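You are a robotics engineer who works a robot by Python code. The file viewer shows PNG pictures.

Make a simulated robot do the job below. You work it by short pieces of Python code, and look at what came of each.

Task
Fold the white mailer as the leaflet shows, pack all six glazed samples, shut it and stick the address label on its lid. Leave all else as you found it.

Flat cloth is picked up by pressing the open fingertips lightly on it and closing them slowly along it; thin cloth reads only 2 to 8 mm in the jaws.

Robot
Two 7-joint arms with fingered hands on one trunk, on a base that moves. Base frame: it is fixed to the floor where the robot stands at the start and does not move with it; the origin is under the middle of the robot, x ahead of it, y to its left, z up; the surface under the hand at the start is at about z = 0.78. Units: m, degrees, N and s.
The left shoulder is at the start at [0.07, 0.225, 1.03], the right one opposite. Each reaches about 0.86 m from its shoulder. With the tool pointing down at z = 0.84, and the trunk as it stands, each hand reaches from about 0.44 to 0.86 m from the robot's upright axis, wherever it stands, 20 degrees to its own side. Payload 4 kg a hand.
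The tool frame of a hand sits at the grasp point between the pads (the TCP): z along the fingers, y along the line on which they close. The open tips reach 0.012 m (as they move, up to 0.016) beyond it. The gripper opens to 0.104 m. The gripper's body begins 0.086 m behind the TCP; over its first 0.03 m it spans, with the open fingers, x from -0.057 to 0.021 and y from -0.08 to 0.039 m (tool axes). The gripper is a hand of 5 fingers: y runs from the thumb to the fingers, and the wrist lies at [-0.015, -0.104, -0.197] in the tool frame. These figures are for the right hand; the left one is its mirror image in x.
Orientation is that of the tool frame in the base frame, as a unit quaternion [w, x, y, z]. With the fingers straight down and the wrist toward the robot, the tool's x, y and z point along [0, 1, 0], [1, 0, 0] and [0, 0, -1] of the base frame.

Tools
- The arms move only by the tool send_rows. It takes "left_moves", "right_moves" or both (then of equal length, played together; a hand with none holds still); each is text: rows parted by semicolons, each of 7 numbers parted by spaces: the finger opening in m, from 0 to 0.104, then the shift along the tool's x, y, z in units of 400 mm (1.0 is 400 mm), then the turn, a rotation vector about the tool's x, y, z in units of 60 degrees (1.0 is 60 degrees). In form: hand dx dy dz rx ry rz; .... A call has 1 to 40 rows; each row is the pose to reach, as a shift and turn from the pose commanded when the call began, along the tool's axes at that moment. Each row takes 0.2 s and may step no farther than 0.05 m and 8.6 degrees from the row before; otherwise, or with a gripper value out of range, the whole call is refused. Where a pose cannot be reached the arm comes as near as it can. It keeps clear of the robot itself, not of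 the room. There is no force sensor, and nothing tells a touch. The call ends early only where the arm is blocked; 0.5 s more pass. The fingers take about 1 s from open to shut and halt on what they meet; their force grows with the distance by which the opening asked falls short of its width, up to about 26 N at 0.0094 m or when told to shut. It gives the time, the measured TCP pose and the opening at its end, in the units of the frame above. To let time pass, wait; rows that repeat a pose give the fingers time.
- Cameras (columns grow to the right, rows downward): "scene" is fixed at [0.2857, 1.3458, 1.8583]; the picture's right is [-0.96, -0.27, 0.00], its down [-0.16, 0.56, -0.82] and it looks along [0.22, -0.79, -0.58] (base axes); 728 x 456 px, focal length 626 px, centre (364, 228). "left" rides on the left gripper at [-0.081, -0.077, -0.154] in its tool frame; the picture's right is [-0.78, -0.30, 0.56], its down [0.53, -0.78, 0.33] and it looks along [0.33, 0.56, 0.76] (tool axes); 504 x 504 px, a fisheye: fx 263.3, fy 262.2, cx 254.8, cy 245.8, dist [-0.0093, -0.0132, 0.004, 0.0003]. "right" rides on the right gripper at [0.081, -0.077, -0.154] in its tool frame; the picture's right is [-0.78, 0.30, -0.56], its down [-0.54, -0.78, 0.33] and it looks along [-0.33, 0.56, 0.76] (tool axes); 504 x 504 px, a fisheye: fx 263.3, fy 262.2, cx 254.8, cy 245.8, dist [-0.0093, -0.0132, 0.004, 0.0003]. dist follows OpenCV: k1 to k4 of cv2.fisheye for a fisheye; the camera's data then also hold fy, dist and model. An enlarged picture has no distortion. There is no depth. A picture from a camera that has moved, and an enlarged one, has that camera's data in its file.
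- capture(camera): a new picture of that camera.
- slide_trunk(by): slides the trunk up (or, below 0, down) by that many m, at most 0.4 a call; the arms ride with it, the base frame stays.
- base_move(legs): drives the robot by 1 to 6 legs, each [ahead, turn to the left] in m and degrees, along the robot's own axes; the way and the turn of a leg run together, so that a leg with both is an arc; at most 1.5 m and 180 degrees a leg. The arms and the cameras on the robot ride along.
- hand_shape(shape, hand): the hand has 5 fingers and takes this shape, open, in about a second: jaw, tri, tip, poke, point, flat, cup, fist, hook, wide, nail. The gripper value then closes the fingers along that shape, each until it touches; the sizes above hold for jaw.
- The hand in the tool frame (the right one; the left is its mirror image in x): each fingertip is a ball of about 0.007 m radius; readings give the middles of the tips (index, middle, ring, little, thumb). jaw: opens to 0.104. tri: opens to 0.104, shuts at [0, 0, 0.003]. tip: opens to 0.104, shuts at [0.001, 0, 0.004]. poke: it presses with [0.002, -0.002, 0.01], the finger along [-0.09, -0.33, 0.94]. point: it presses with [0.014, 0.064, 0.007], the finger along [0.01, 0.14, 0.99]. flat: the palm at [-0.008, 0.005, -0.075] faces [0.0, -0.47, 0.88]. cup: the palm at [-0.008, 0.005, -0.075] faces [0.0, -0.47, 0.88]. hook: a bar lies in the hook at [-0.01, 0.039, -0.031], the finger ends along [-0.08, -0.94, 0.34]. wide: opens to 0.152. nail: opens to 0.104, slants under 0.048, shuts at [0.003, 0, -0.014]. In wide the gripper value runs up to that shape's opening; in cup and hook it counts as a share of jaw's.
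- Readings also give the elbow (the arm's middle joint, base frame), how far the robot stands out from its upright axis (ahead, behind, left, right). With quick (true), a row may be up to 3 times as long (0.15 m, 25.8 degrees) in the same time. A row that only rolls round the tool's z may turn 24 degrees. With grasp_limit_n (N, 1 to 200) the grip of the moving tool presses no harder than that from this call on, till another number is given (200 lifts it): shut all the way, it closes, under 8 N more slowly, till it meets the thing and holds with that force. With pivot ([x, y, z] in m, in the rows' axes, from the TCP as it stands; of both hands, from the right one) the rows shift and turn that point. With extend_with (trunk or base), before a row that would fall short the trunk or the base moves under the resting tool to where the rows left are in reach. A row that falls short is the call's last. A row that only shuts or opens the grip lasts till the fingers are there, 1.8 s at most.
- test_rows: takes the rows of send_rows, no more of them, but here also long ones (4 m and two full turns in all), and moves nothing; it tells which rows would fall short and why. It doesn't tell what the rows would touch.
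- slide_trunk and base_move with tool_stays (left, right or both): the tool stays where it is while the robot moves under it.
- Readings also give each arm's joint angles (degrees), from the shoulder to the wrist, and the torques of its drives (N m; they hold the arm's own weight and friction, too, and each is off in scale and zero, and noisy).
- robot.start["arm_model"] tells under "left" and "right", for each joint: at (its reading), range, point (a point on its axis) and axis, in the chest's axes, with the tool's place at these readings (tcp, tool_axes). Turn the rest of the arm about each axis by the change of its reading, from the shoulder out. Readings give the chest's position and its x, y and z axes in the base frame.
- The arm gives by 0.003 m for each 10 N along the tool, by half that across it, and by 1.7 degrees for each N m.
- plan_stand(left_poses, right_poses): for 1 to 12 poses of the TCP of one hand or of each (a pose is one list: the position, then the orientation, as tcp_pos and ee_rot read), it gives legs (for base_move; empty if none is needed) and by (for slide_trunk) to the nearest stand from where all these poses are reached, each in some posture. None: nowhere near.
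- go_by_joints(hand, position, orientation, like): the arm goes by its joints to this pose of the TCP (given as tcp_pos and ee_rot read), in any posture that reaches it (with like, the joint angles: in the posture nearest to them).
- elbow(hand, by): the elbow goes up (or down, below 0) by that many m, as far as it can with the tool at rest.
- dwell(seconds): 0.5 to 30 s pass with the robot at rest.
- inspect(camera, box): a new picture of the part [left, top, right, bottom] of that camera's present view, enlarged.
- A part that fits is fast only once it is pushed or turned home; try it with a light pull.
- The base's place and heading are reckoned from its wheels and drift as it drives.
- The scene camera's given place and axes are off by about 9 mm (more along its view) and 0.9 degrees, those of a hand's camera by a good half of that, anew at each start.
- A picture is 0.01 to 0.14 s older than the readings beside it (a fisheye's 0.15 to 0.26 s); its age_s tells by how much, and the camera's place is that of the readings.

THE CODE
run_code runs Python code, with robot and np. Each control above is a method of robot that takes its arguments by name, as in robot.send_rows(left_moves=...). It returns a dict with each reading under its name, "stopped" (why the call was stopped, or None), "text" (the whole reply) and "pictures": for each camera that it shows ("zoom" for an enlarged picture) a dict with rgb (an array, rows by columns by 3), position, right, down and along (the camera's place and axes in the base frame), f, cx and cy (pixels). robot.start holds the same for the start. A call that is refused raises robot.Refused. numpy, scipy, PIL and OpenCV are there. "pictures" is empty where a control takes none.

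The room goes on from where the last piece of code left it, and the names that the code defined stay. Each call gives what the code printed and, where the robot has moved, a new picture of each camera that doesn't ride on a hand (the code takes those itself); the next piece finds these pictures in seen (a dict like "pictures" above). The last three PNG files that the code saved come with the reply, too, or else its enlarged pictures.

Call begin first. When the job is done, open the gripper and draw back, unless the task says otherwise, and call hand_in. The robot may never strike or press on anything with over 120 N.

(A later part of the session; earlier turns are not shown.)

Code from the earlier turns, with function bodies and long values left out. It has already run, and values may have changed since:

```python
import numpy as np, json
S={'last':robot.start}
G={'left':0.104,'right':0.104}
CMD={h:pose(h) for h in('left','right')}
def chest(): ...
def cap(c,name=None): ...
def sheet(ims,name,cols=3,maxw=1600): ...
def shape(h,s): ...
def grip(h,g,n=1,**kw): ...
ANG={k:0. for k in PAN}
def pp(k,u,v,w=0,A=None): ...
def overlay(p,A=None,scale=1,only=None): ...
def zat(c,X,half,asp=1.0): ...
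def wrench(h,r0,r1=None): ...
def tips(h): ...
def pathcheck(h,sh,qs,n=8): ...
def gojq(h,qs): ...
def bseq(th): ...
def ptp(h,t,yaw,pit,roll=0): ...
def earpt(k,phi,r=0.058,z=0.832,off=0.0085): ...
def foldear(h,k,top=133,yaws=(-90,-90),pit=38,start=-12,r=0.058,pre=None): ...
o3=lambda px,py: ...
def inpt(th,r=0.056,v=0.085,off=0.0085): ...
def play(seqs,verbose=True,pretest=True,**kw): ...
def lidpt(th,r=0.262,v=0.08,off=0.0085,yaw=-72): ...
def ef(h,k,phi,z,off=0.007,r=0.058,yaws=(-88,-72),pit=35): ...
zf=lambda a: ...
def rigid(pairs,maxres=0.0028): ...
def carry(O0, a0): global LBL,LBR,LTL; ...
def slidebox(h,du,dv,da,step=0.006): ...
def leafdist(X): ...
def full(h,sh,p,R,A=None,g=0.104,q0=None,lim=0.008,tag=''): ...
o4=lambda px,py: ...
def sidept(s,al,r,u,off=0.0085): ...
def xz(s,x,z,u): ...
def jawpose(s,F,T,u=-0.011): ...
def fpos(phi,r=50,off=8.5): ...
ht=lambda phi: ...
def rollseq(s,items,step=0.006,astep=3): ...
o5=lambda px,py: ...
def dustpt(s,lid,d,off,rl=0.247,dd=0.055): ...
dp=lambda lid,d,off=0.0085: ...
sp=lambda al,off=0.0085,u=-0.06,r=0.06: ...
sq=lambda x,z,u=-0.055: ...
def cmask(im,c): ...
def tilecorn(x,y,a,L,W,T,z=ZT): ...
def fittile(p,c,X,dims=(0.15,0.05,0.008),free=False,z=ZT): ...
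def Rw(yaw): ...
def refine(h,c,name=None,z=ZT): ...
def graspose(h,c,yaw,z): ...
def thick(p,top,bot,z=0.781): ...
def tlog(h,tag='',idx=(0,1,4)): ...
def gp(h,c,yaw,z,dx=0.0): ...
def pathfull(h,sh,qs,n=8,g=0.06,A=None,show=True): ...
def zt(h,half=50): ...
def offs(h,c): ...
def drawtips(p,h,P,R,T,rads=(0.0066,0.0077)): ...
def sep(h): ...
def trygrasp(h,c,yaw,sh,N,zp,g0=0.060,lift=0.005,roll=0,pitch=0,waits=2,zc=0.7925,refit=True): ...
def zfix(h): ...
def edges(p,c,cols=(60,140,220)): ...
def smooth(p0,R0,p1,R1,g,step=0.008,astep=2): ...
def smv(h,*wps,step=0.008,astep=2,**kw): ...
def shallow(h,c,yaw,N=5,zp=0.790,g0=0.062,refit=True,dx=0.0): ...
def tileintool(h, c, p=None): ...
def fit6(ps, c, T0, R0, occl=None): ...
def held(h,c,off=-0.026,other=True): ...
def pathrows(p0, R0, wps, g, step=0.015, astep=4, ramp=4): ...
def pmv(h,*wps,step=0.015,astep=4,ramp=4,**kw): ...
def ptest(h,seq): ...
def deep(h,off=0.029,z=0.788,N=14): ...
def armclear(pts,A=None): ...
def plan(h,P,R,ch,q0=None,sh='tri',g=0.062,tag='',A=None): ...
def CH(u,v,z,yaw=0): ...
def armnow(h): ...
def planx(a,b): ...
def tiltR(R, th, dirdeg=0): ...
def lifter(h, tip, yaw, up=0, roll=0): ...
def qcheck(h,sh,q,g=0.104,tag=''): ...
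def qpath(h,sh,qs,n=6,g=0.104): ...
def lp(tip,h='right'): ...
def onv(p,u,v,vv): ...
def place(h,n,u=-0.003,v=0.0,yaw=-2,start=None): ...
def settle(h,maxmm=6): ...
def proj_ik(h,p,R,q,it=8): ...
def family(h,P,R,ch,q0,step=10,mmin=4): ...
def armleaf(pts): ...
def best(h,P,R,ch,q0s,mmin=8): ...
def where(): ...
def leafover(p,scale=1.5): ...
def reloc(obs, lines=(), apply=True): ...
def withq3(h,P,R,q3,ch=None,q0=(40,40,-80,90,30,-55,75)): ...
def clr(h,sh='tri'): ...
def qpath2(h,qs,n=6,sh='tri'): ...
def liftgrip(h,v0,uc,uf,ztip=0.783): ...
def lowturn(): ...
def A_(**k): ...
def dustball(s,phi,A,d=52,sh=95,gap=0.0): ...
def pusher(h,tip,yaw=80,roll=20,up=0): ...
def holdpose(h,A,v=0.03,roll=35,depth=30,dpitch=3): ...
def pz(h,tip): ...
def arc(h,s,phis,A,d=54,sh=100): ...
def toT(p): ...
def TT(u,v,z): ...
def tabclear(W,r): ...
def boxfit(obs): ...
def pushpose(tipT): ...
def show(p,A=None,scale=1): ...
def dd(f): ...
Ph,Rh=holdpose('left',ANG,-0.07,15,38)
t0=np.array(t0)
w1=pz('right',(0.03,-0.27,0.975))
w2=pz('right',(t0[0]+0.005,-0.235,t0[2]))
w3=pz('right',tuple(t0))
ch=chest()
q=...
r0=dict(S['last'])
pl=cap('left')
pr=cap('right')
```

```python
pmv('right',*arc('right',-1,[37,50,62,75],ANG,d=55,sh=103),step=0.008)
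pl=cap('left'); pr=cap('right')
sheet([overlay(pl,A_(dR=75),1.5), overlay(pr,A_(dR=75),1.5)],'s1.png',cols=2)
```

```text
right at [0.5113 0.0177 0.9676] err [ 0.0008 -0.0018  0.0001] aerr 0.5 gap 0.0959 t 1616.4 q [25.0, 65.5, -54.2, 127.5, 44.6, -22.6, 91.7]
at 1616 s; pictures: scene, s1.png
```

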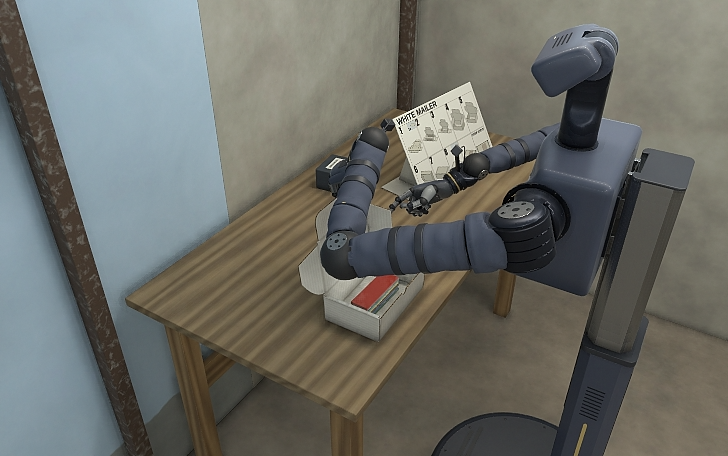

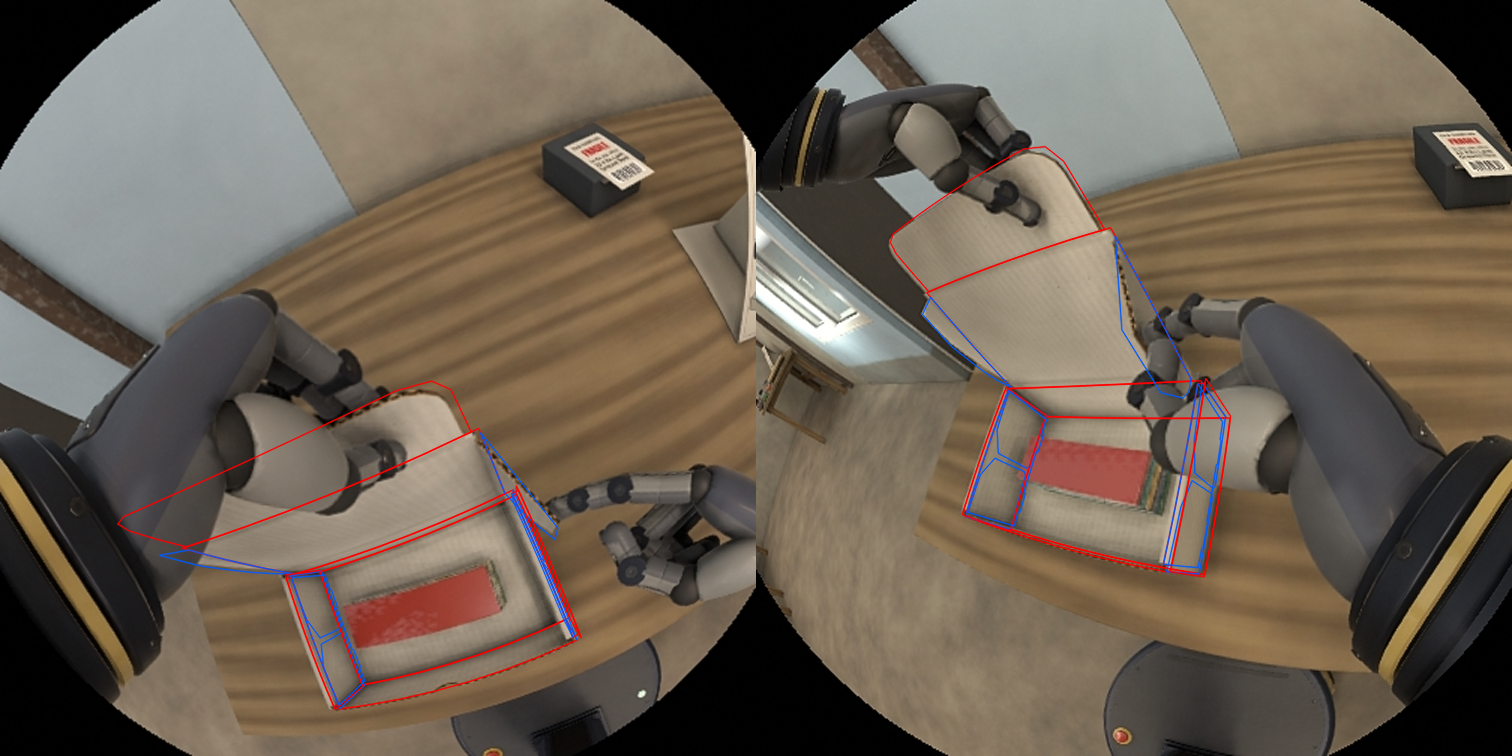

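```python
pmv('right',*arc('right',-1,[88,100,115],ANG,d=53,sh=100),step=0.008)
pl=cap('left'); pr=cap('right')
sheet([overlay(pl,A_(dR=115),1.5), overlay(pr,A_(dR=115),1.5)],'s1.png',cols=2)
```

```text
right at [0.5197 0.0545 0.9653] err [-0.0005 -0.0009  0.0007] aerr 0.4 gap 0.0959 t 1618.5 q [24.4, 57.7, -53.6, 128.0, 36.3, -29.5, 96.5]
at 1618 s; pictures: scene, s1.png
```

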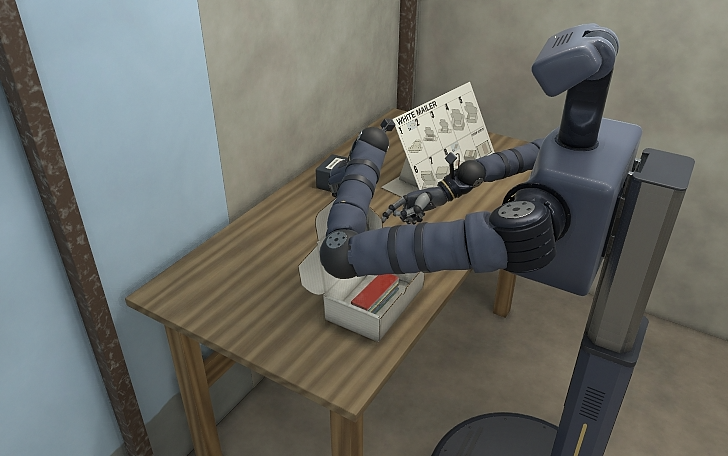

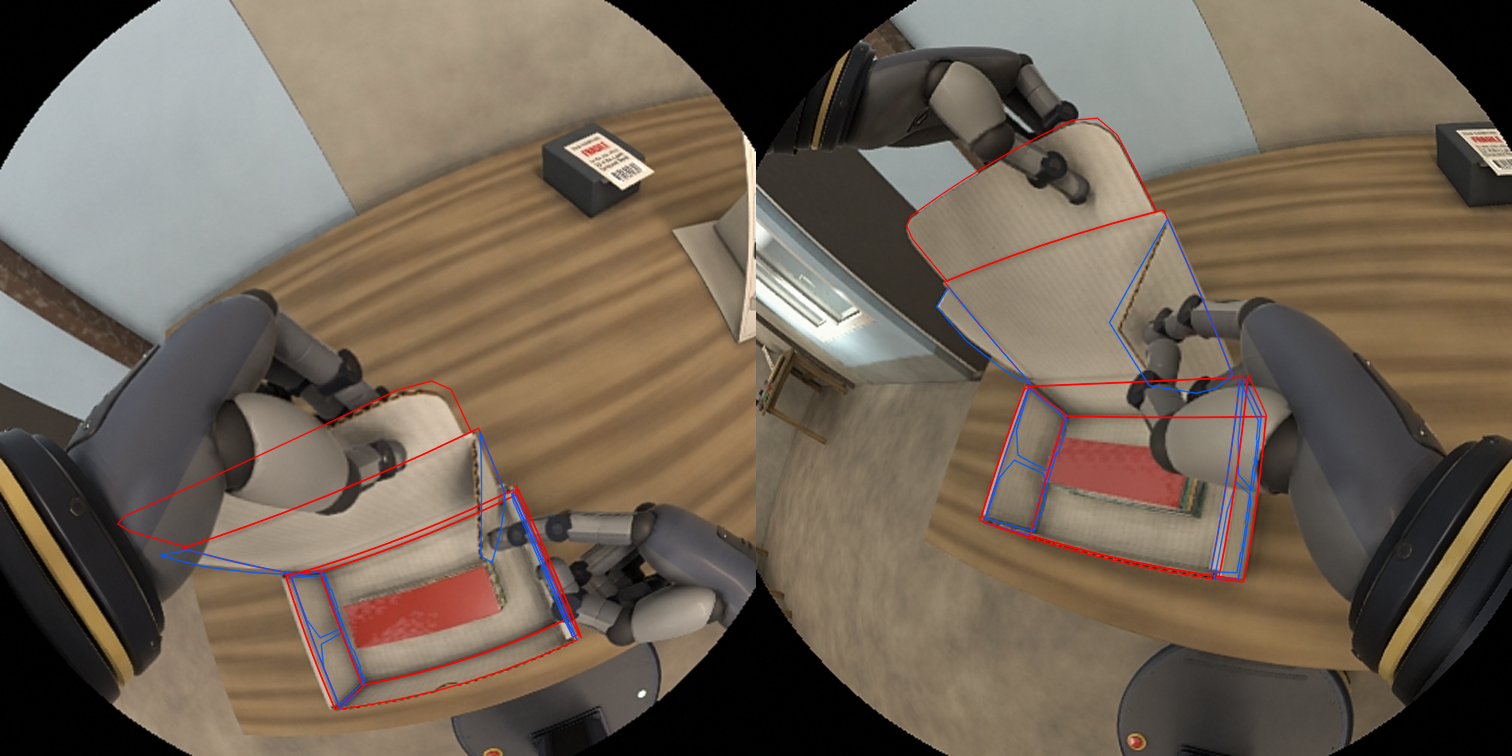

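```python
pmv('right',*arc('right',-1,[125,135,146],ANG,d=52,sh=100),step=0.008)
pl1=cap('left')
robot.dwell(seconds=1.0)
pmv('right',*arc('right',-1,[130,110,90,70],ANG,d=52,sh=100),step=0.012)
robot.dwell(seconds=1.0)
pl=cap('left'); pr=cap('right')
sheet([overlay(pl1,A_(dR=146),1.5),overlay(pl,A_(dR=92),1.5), overlay(pr,A_(dR=92),1.5)],'s1.png',cols=3,maxw=2200)
```

```text
right at [0.5405 0.0699 0.9637] err [-0.0012 -0.0036  0.0018] aerr 0.6 gap 0.0959 t 1620.3 q [26.5, 52.0, -54.3, 125.3, 35.5, -33.1, 96.1]
right at [0.5118 0.0155 0.9645] err [-0.0019  0.0004  0.0009] aerr 0.4 gap 0.0961 t 1623.4 q [26.0, 65.8, -55.5, 126.4, 45.9, -21.4, 90.5]
at 1624 s; pictures: scene
```

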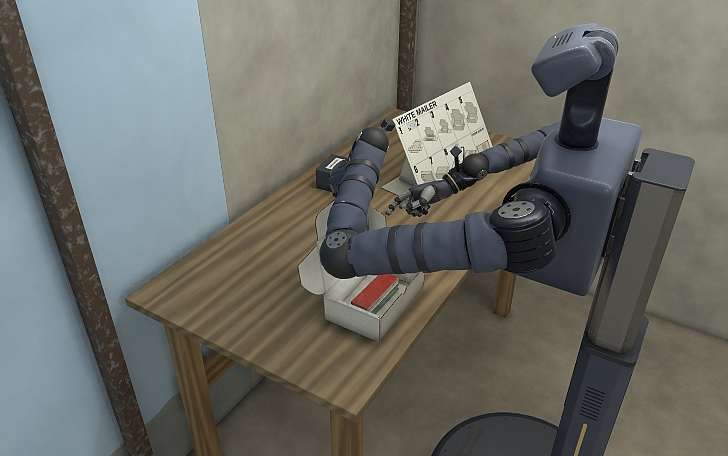

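```python
zl=zat('left',pp('dR',250,-150,0,A_(dR=90)),90)
sheet([overlay(pl1,A_(dR=146),1.5),overlay(pl,A_(dR=92),1.5), overlay(pr,A_(dR=92),1.5),overlay(zl,A_(dR=92),1.5)],'s2.png',cols=2)
```

```text
at 1624 s; pictures: s2.png
```

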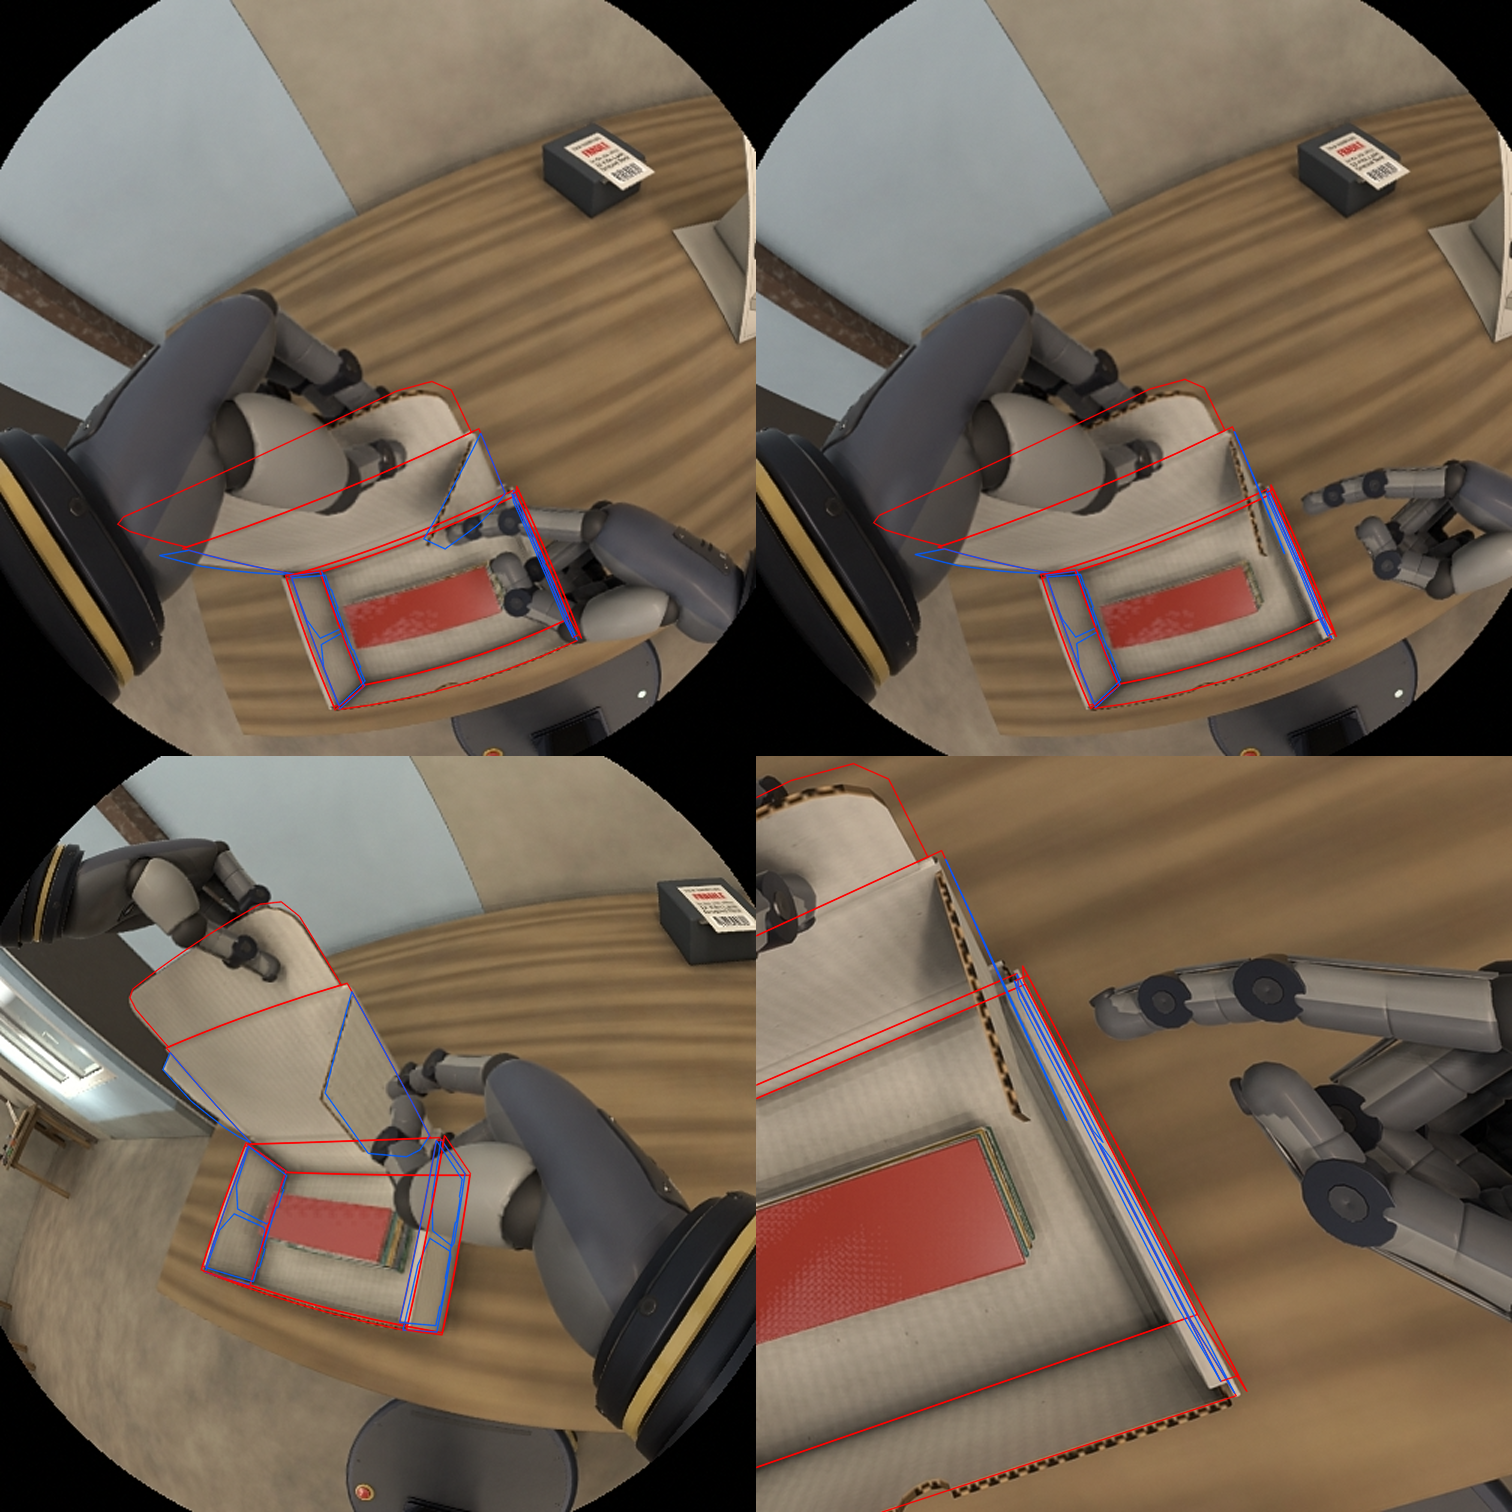

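```python
ANG['dR']=98; ANG['tuck']=3
ch=chest()
qL=np.array(S['last']['left_joint angles']); qR=np.array(S['last']['right_joint angles'])
mir=np.array([71,20,-68,100,47,-86,76.])
for roll in (15,25):
    Ph2,Rh2=holdpose('right',ANG,-0.07,roll,38)
    qq=plan('right',Ph2,Rh2,ch,mir,sh='jaw',g=0.02,tag='hold')
    plan('right',Ph2+np.array([0,0,0.065]),Rh2,ch,qq,sh='jaw',g=0.1,tag='above')
q=np.array([42,64,-68,112,76,-17,65.])
t0=np.array(dustball(1,-27,ANG,d=56,sh=105)); print(t0)
w1=pz('left',(0.06,0.27,1.02)); w2=pz('left',(t0[0]+0.005,0.235,t0[2])); w3=pz('left',tuple(t0))
for w in (w1,w2,w3): q=plan('left',w[0],w[1],ch,q,sh='point',g=0.104,A=ANG)
for f in (-10,0,25,45,70,90,120,146):
    Pp,Rp=arc('left',1,[f],ANG,d=56,sh=105)[0]
    q=plan('left',Pp,Rp,ch,q,sh='point',g=0.104,tag=str(f),A=A_(dL=f))
```

```text
hold [0.107 0.069 1.042] [ 79   8 -77  90  48 -82  85] m30 arm(box,leaf) (133, 'tuck', 323) handleaf 511 elb [-0.05 -0.29  1.18] {'lid': ('ringD', 23), 'tuck': ('idxD', 6)}
above [0.107 0.069 1.107] [ 90   8 -80  89  59 -82  86] m31 arm(box,leaf) (185, 'tuck', 348) handleaf 525 elb [-0.05 -0.3   1.25] {}
hold [0.107 0.069 1.042] [ 72  12 -71  95  44 -77  87] m35 arm(box,leaf) (122, 'tuck', 302) handleaf 498 elb [-0.07 -0.32  1.14] {'lid': ('ringD', 19), 'tuck': ('idxD', 6)}
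above [0.107 0.069 1.107] [ 82  12 -72  94  53 -79  88] m35 arm(box,leaf) (169, 'tuck', 319) handleaf 511 elb [-0.05 -0.32  1.2 ] {}
[0.1269 0.1562 0.9577]
 [-0.005  0.276  1.017] [ 32  92 -57 106 158 -33 -12] m5 arm(box,leaf) (330, 'dL', 864) handleaf 769 elb [-0.38  0.51  1.24] {}
 [0.067 0.241 0.955] [ 22  68 -37  92 127 -38   7] m37 arm(box,leaf) (245, 'dL', 864) handleaf 720 elb [-0.32  0.48  1.12] {}
 [0.062 0.162 0.955] [ 25  64 -42 102 108 -30  26] m41 arm(box,leaf) (185, 'dL', 818) handleaf 642 elb [-0.31  0.47  1.1 ] {'dL': ('idxM', 3)}
-10 [0.047 0.17  0.957] [ 19  65 -36 105 108 -31  26] m39 arm(box,leaf) (199, 'dL', 829) handleaf 651 elb [-0.33  0.47  1.1 ] {'dL': ('idxM', -6)}
0 [0.038 0.172 0.959] [ 14  65 -31 106 107 -32  26] m37 arm(box,leaf) (198, 'dL', 834) handleaf 654 elb [-0.34  0.47  1.1 ] {'dL': ('idxM', -3)}
25 [0.014 0.17  0.963] [  7  68 -25 111 106 -30  28] m32 arm(box,leaf) (199, 'dL', 839) handleaf 654 elb [-0.36  0.48  1.11] {'dL': ('idxM', 2)}
45 [-0.004  0.162  0.966] [  2  69 -23 116 103 -28  31] m28 arm(box,leaf) (202, 'dL', 835) handleaf 648 elb [-0.37  0.48  1.12] {'dL': ('idxD', 3)}
70 [-0.02   0.143  0.969] [  1  70 -24 120  96 -25  38] m23 arm(box,leaf) (206, 'dL', 823) handleaf 632 elb [-0.37  0.49  1.12] {'dL': ('idxD', 2)}
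90 [-0.026  0.124  0.97 ] [  3  70 -27 123  87 -24  47] m21 arm(box,leaf) (211, 'dL', 808) handleaf 615 elb [-0.37  0.48  1.12] {'dL': ('idxD', 1)}
120 [-0.022  0.095  0.97 ] [  8  65 -31 124  74 -27  59] m19 arm(box,leaf) (214, 'sL', 780) handleaf 586 elb [-0.35  0.47  1.09] {'dL': ('idxD', 0)}
146 [-0.008  0.074  0.967] [ 11  58 -33 123  68 -31  62] m21 arm(box,leaf) (198, 'sL', 756) handleaf 563 elb [-0.34  0.45  1.07] {'lid': ('idxD', 27), 'dL': ('idxD', -1)}
at 1624 s; pictures: none, as the robot has not moved
```

```python
pmv('right',pz('right',(0.03,-0.24,1.0)))
grip('left',0.06,2)
P0,R0l=CMD['left']
pmv('left',(P0+np.array([0,0,0.075]),R0l))
pl=cap('left'); pr=cap('right')
Pa,Ra=holdpose('left',ANG,0.15,30,38); Pa=Pa+np.array([0,0,0.085])
w0=pz('left',(0.12,0.27,1.08))
q=np.array(S['last']['left_joint angles'])
for w in ((Pa,Ra),w0,w2): q=plan('left',w[0],w[1],ch,q,sh='point',g=0.104,A=ANG)
seq=pathrows(*CMD['left'],[(Pa,Ra),w0],G['left']); ptest('left',seq)
sheet([overlay(pl,ANG,1.5), overlay(pr,ANG,1.5)],'s3.png',cols=2)
```

```text
right at [ 0.4653 -0.0809  0.9973] err [-0.0007 -0.0011  0.0001] aerr 0.2 gap 0.0961 t 1627.0 q [31.2, 88.4, -61.7, 126.1, 127.9, -9.6, 16.4]
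left at [0.653  0.0492 1.0402] err [-0.0002  0.0002 -0.0021] aerr 0.3 gap 0.0585 t 1628.8 q [71.9, 19.9, -68.7, 100.0, 47.8, -85.1, 76.5]
left at [0.6532 0.0491 1.1161] err [ 0.      0.0001 -0.0012] aerr 0.3 gap 0.0586 t 1630.7 q [78.7, 17.9, -63.5, 98.7, 54.1, -92.1, 74.8]
 [0.107 0.151 1.127] [ 66  56 -48 107  77 -72  55] m36 arm(box,leaf) (248, 'tuck', 793) handleaf 646 elb [-0.2   0.45  1.17] {}
 [0.055 0.276 1.077] [ 20  78 -22  98 128 -48  19] m36 arm(box,leaf) (328, 'dL', 864) handleaf 772 elb [-0.35  0.5   1.17] {}
 [0.067 0.241 0.955] [ 13  60 -20  92 114 -46  14] m50 arm(box,leaf) (245, 'dL', 864) handleaf 720 elb [-0.33  0.46  1.08] {}
at 1631 s; pictures: scene, s3.png
```

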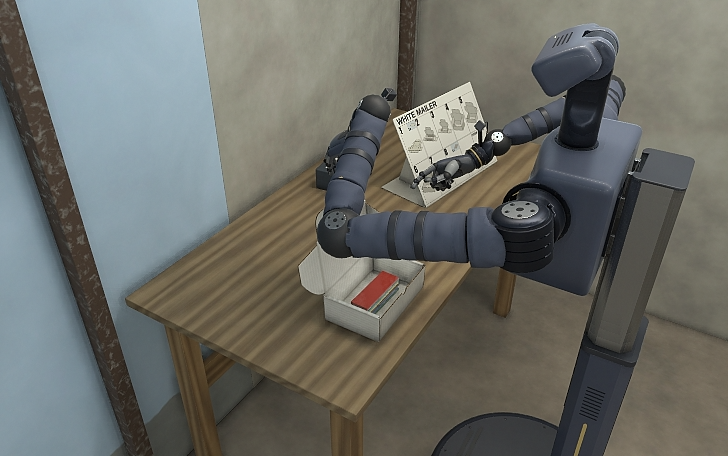

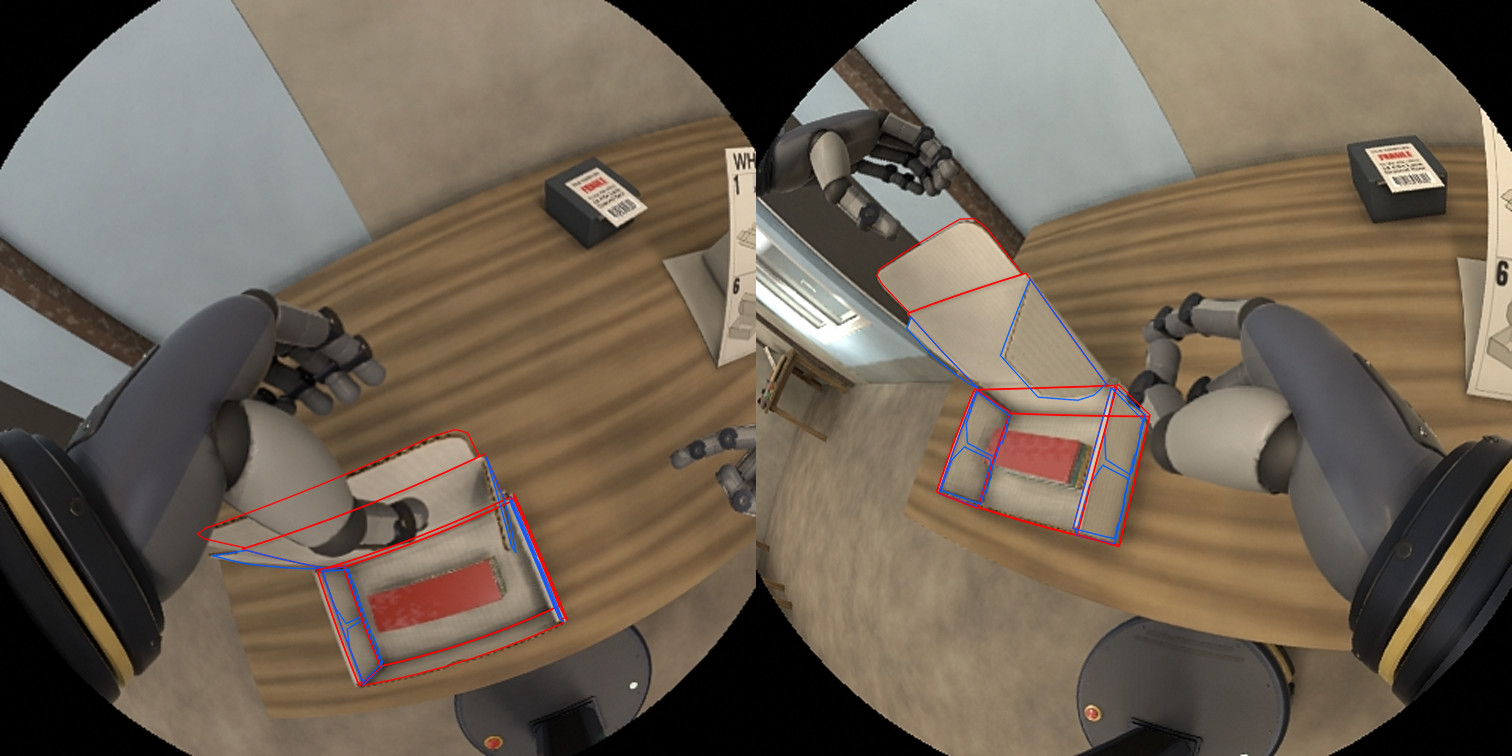

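```python
pmv('left',(Pa,Ra),w0,step=0.025,astep=5)
shape('left','point')
Ph2,Rh2=holdpose('right',ANG,-0.07,15,38)
Pb,Rb=holdpose('right',ANG,0.12,35,38); Pb=Pb+np.array([0,0,0.095])
wr=pz('right',(0.04,-0.22,1.11))
q=np.array(S['last']['right_joint angles'])
for w in (wr,(Pb,Rb),(Ph2+np.array([0,0,0.08]),Rh2)): q=plan('right',w[0],w[1],ch,q,sh='jaw',g=0.104,A=ANG)
pmv('right',wr,step=0.025)
shape('right','jaw')
pmv('right',(Pb,Rb),(Ph2+np.array([0,0,0.08]),Rh2),step=0.025,astep=5)
clr('right','jaw')
pl=cap('left'); pr=cap('right')
sheet([overlay(pl,ANG,1.5), overlay(pr,ANG,1.5)],'s4.png',cols=2)
```

```text
left at [0.7029 0.3952 1.0781] err [0.001  0.0002 0.0009] aerr 0.5 gap 0.0586 t 1634.9 q [23.4, 78.9, -25.5, 98.1, 129.5, -47.4, 17.9]
 [-0.025 -0.226  1.107] [ 43  90 -52 133 103 -23  57] m11 arm(box,leaf) (355, 'dR', 357) handleaf 290 elb [-0.36 -0.6   1.24] {}
 [ 0.107 -0.122  1.137] [ 72  45 -56 111  68 -71  74] m33 arm(box,leaf) (240, 'tuck', 326) handleaf 333 elb [-0.14 -0.49  1.18] {}
 [0.107 0.069 1.122] [ 92   8 -80  88  61 -83  86] m31 arm(box,leaf) (197, 'tuck', 355) handleaf 528 elb [-0.05 -0.29  1.26] {}
right at [ 0.4795 -0.0655  1.1078] err [-0.0018 -0.002   0.0006] aerr 0.3 gap 0.0961 t 1638.6 q [41.8, 91.3, -50.3, 132.9, 104.4, -22.7, 56.5]
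right at [0.6924 0.1816 1.1234] err [ 0.0001 -0.0002  0.001 ] aerr 0.3 gap 0.0992 t 1643.5 q [87.4, 7.1, -73.1, 88.6, 56.1, -87.5, 83.5]
   at [0.107 0.069 1.123] q [ 87   7 -73  89  56 -88  84] arm 346 hand 528 chest z 1.241
at 1644 s; pictures: scene, s4.png
```

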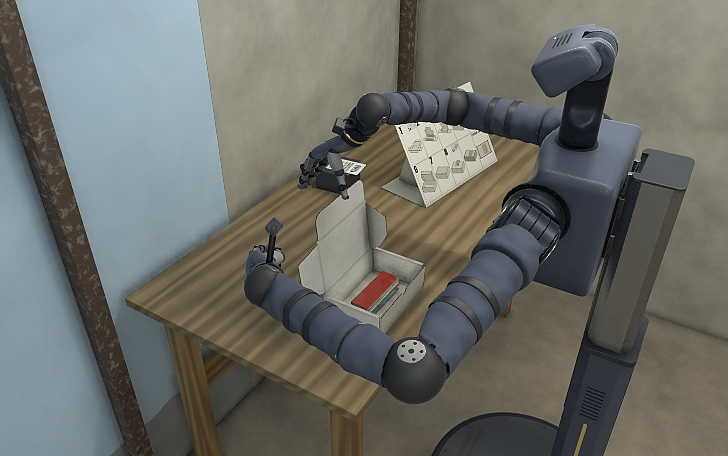

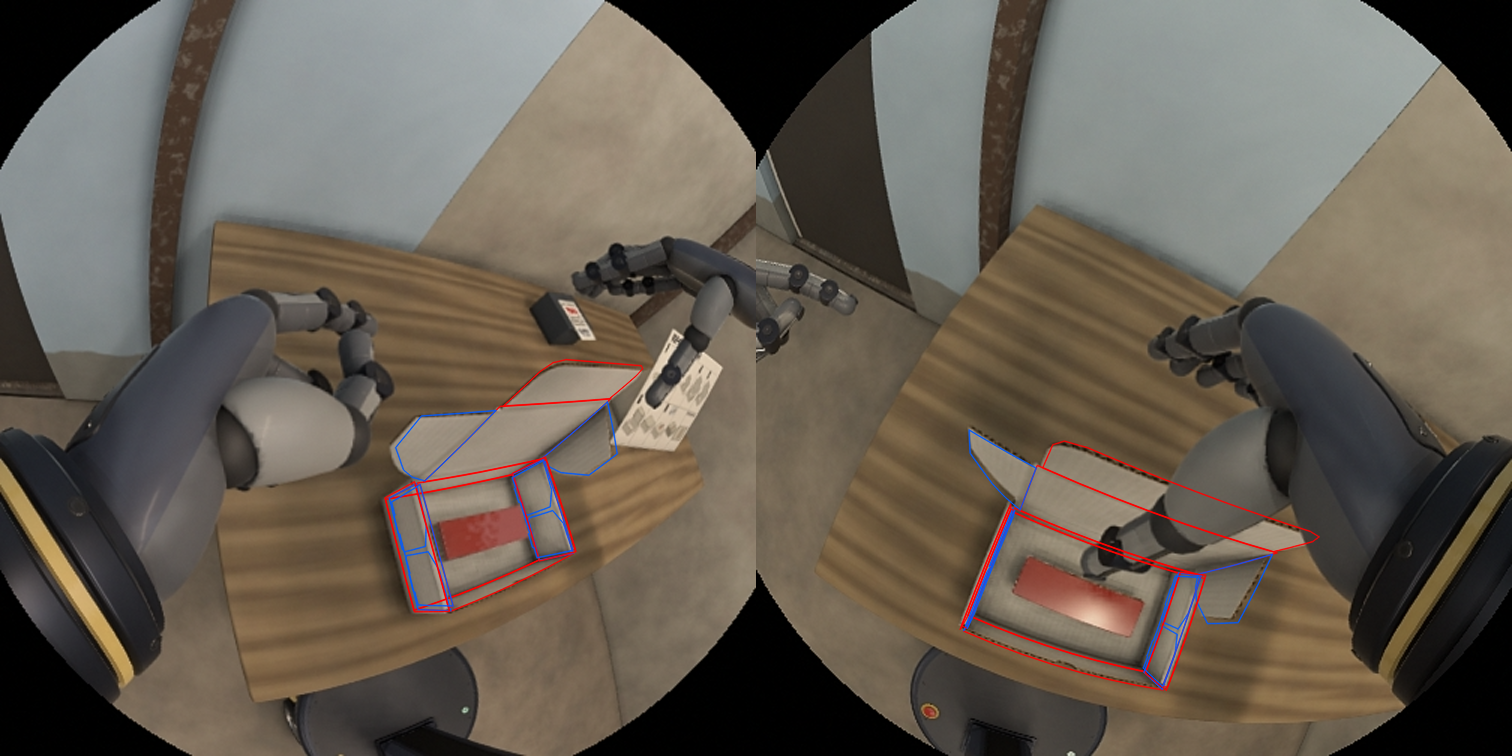

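```python
grip('right',0.07,1)
pmv('right',(Ph2,Rh2))
grip('right',0.02,2)
grip('right',0.0,3,grasp_limit_n=20)
print(np.round(tips('right'),4))
pmv('left',w2,w3)
pl=cap('left'); pr=cap('right')
sheet([overlay(pl,ANG,1.5), overlay(pr,ANG,1.5)],'s5.png',cols=2)
```

```text
right at [0.692  0.1814 1.1235] err [-0.0003 -0.0004  0.0011] aerr 0.5 gap 0.0697 t 1644.6 q [87.3, 7.1, -73.1, 88.7, 56.1, -87.5, 83.6]
right at [0.6922 0.1795 1.0442] err [-0.0001 -0.0023  0.0018] aerr 0.3 gap 0.0698 t 1646.9 q [79.3, 8.6, -78.4, 90.6, 48.6, -81.5, 86.3]
right at [0.6923 0.1799 1.0447] err [ 0.     -0.0019  0.0023] aerr 0.5 gap 0.019 t 1648.4 q [79.4, 8.6, -78.3, 90.6, 48.6, -81.5, 86.2]
right at [0.6922 0.1797 1.0445] err [-0.0001 -0.0021  0.0021] aerr 0.1 gap 0.0001 t 1650.1 q [79.4, 8.6, -78.3, 90.5, 48.8, -81.4, 85.8]
[[0.1125 0.0747 1.0423]
 [0.1116 0.0575 1.0388]
 [0.1123 0.041  1.036 ]
 [0.1114 0.0222 1.0445]
 [0.0988 0.0677 1.0416]]
left at [0.6767 0.2829 0.9557] err [ 0.0008 -0.0011  0.0008] aerr 0.3 gap 0.0 t 1653.9 q [25.7, 64.1, -43.4, 102.0, 109.0, -29.6, 25.4]
at 1654 s; pictures: scene, s5.png
```

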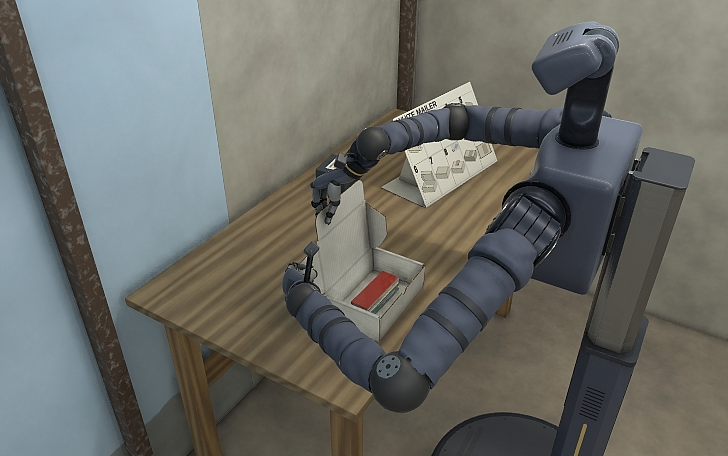

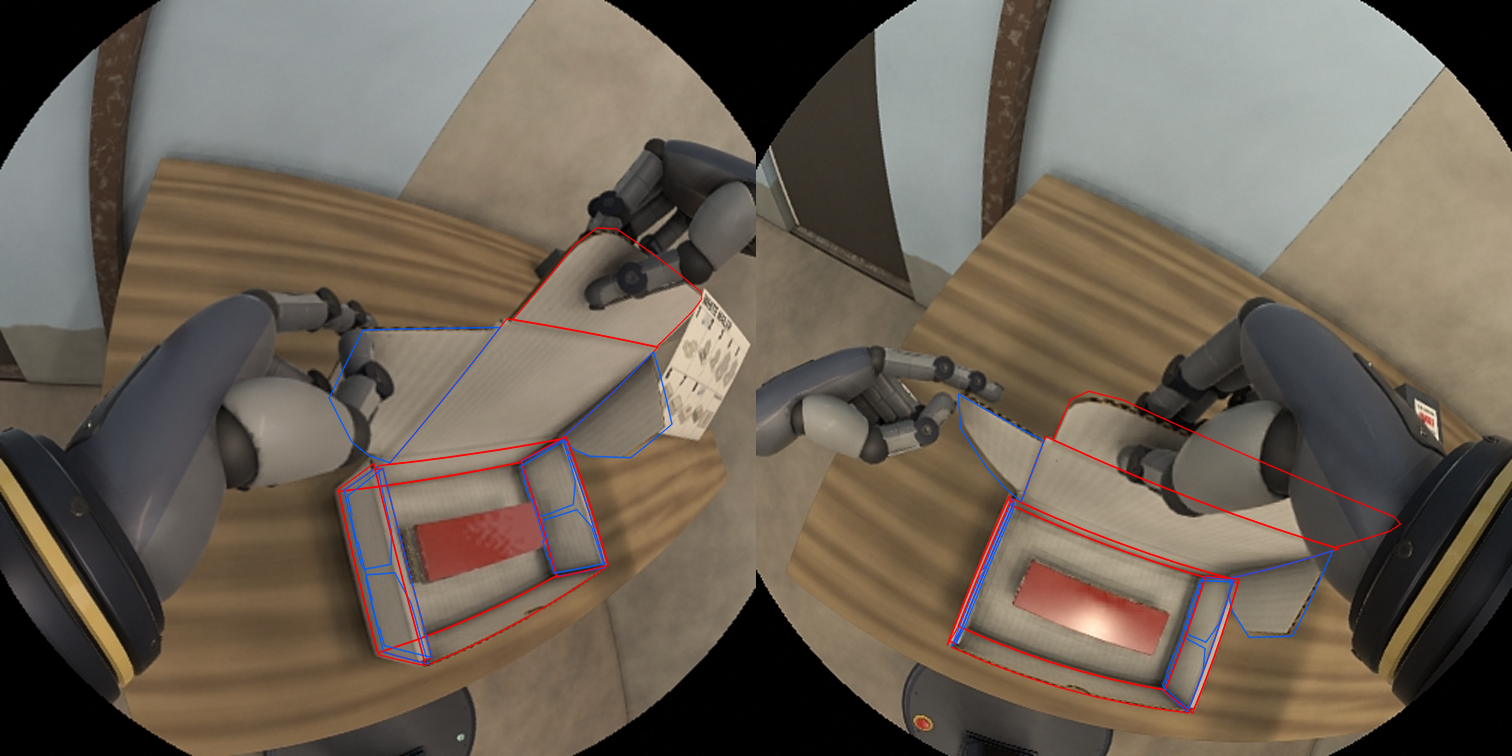

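```python
pmv('left',*arc('left',1,[-14,0,15,30],ANG,d=59,sh=105),step=0.008)
pl=cap('left'); pr=cap('right')
sheet([overlay(pl,A_(dL=30),1.5), overlay(pr,A_(dL=30),1.5)],'s6.png',cols=2)
```

```text
left at [0.6283 0.3098 0.9637] err [ 0.0018  0.0017 -0.0008] aerr 0.3 gap 0.0961 t 1656.6 q [15.0, 74.1, -38.9, 112.2, 115.7, -23.1, 21.3]
at 1657 s; pictures: scene, s6.png
```

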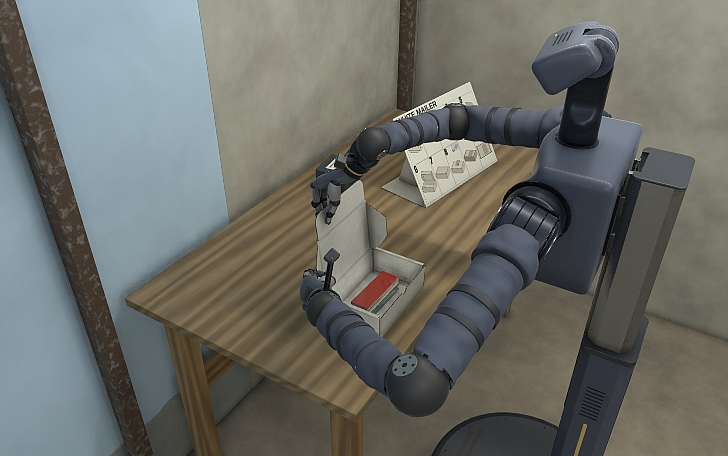

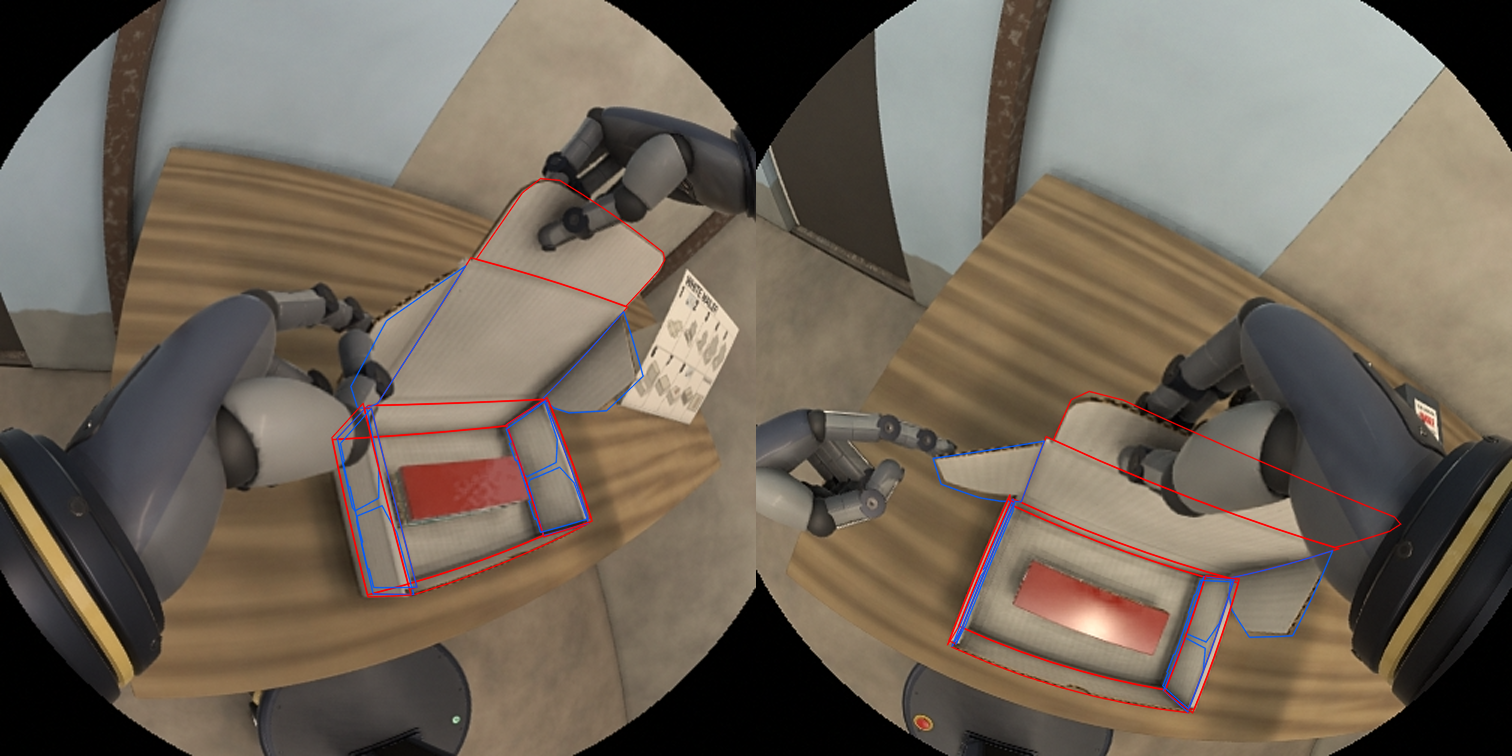

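```python
pmv('left',*(arc('left',1,[42,55],ANG,d=56,sh=103)+arc('left',1,[68,82,96,110],ANG,d=53,sh=100)),step=0.008)
pl=cap('left'); pr=cap('right')
sheet([overlay(pl,A_(dL=110),1.5), overlay(pr,A_(dL=110),1.5)],'s7.png',cols=2)
```

```text
left at [0.5792 0.2553 0.965 ] err [0.0008 0.0013 0.0002] aerr 0.4 gap 0.0961 t 1659.7 q [21.4, 72.8, -50.5, 123.1, 77.6, -16.1, 59.3]
at 1660 s; pictures: scene, s7.png
```

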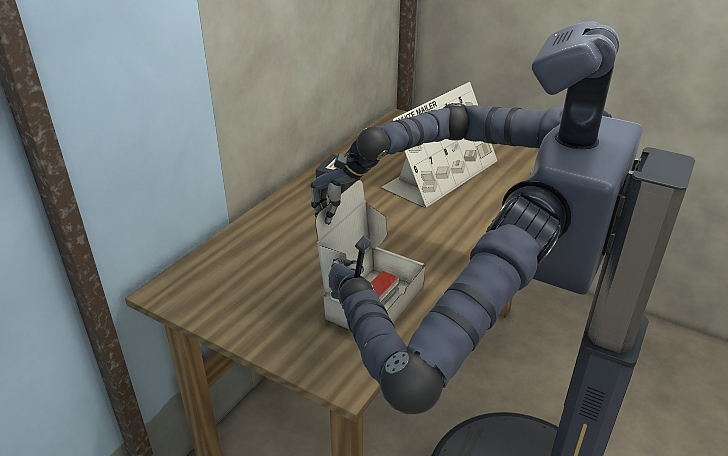

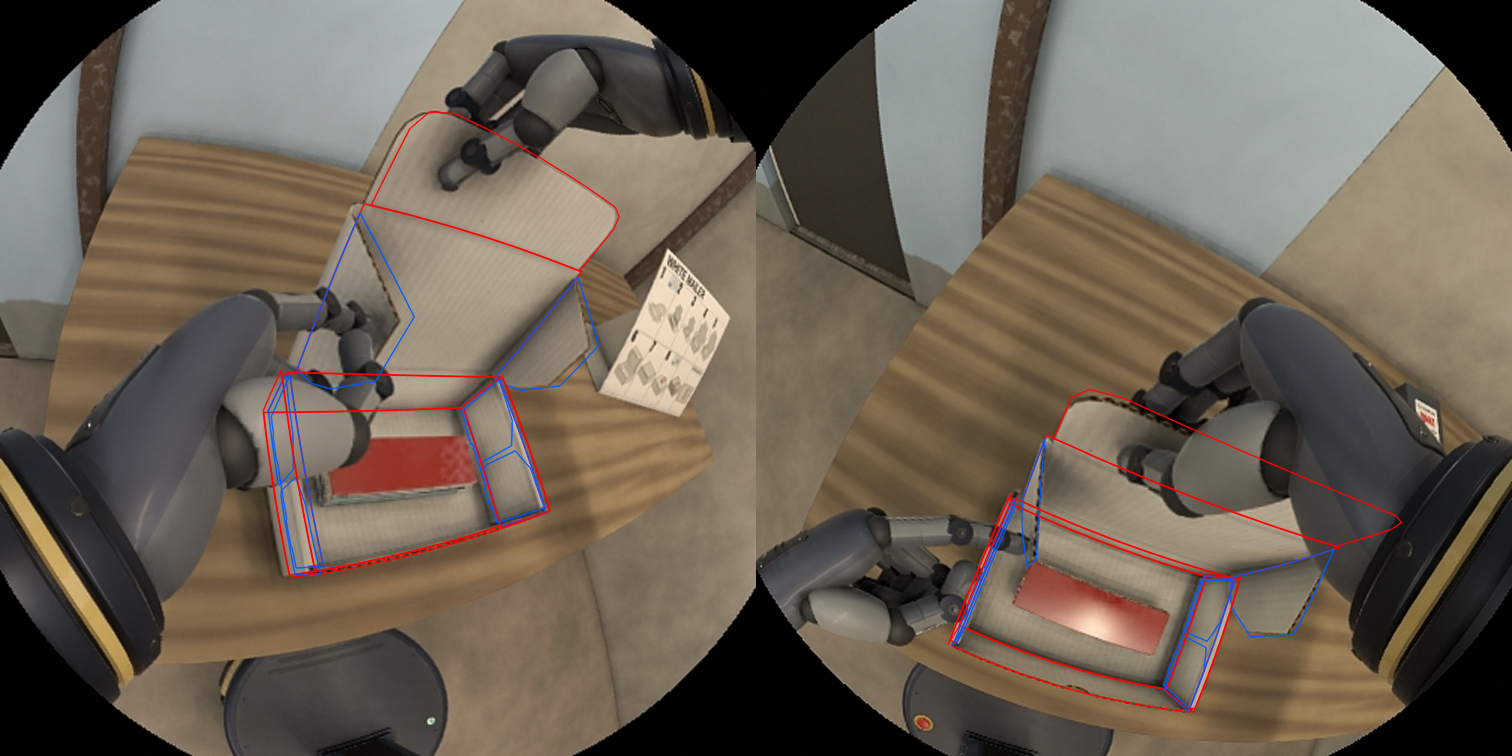

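```python
pmv('left',*arc('left',1,[122,134,146],ANG,d=52,sh=100),step=0.008)
pr1=cap('right')
robot.dwell(seconds=1.0)
pmv('left',*arc('left',1,[130,110,90,70],ANG,d=52,sh=100),step=0.012)
robot.dwell(seconds=1.0)
pl=cap('left'); pr=cap('right')
zr=zat('right',pp('dL',250,150,0,A_(dL=90)),90)
sheet([overlay(pr1,A_(dL=146),1.5),overlay(pl,A_(dL=95),1.5), overlay(pr,A_(dL=95),1.5),overlay(zr,A_(dL=95),1.5)],'s8.png',cols=2)
```

```text
left at [0.5871 0.2249 0.9636] err [0.0009 0.0025 0.0017] aerr 0.7 gap 0.0961 t 1661.7 q [21.7, 65.4, -48.3, 121.6, 66.0, -21.4, 68.6]
left at [0.5952 0.2865 0.9636] err [ 0.0004 -0.0001 -0.    ] aerr 0.3 gap 0.0 t 1664.9 q [18.8, 76.2, -47.4, 118.9, 105.2, -15.8, 32.4]
at 1666 s; pictures: scene, s8.png
```

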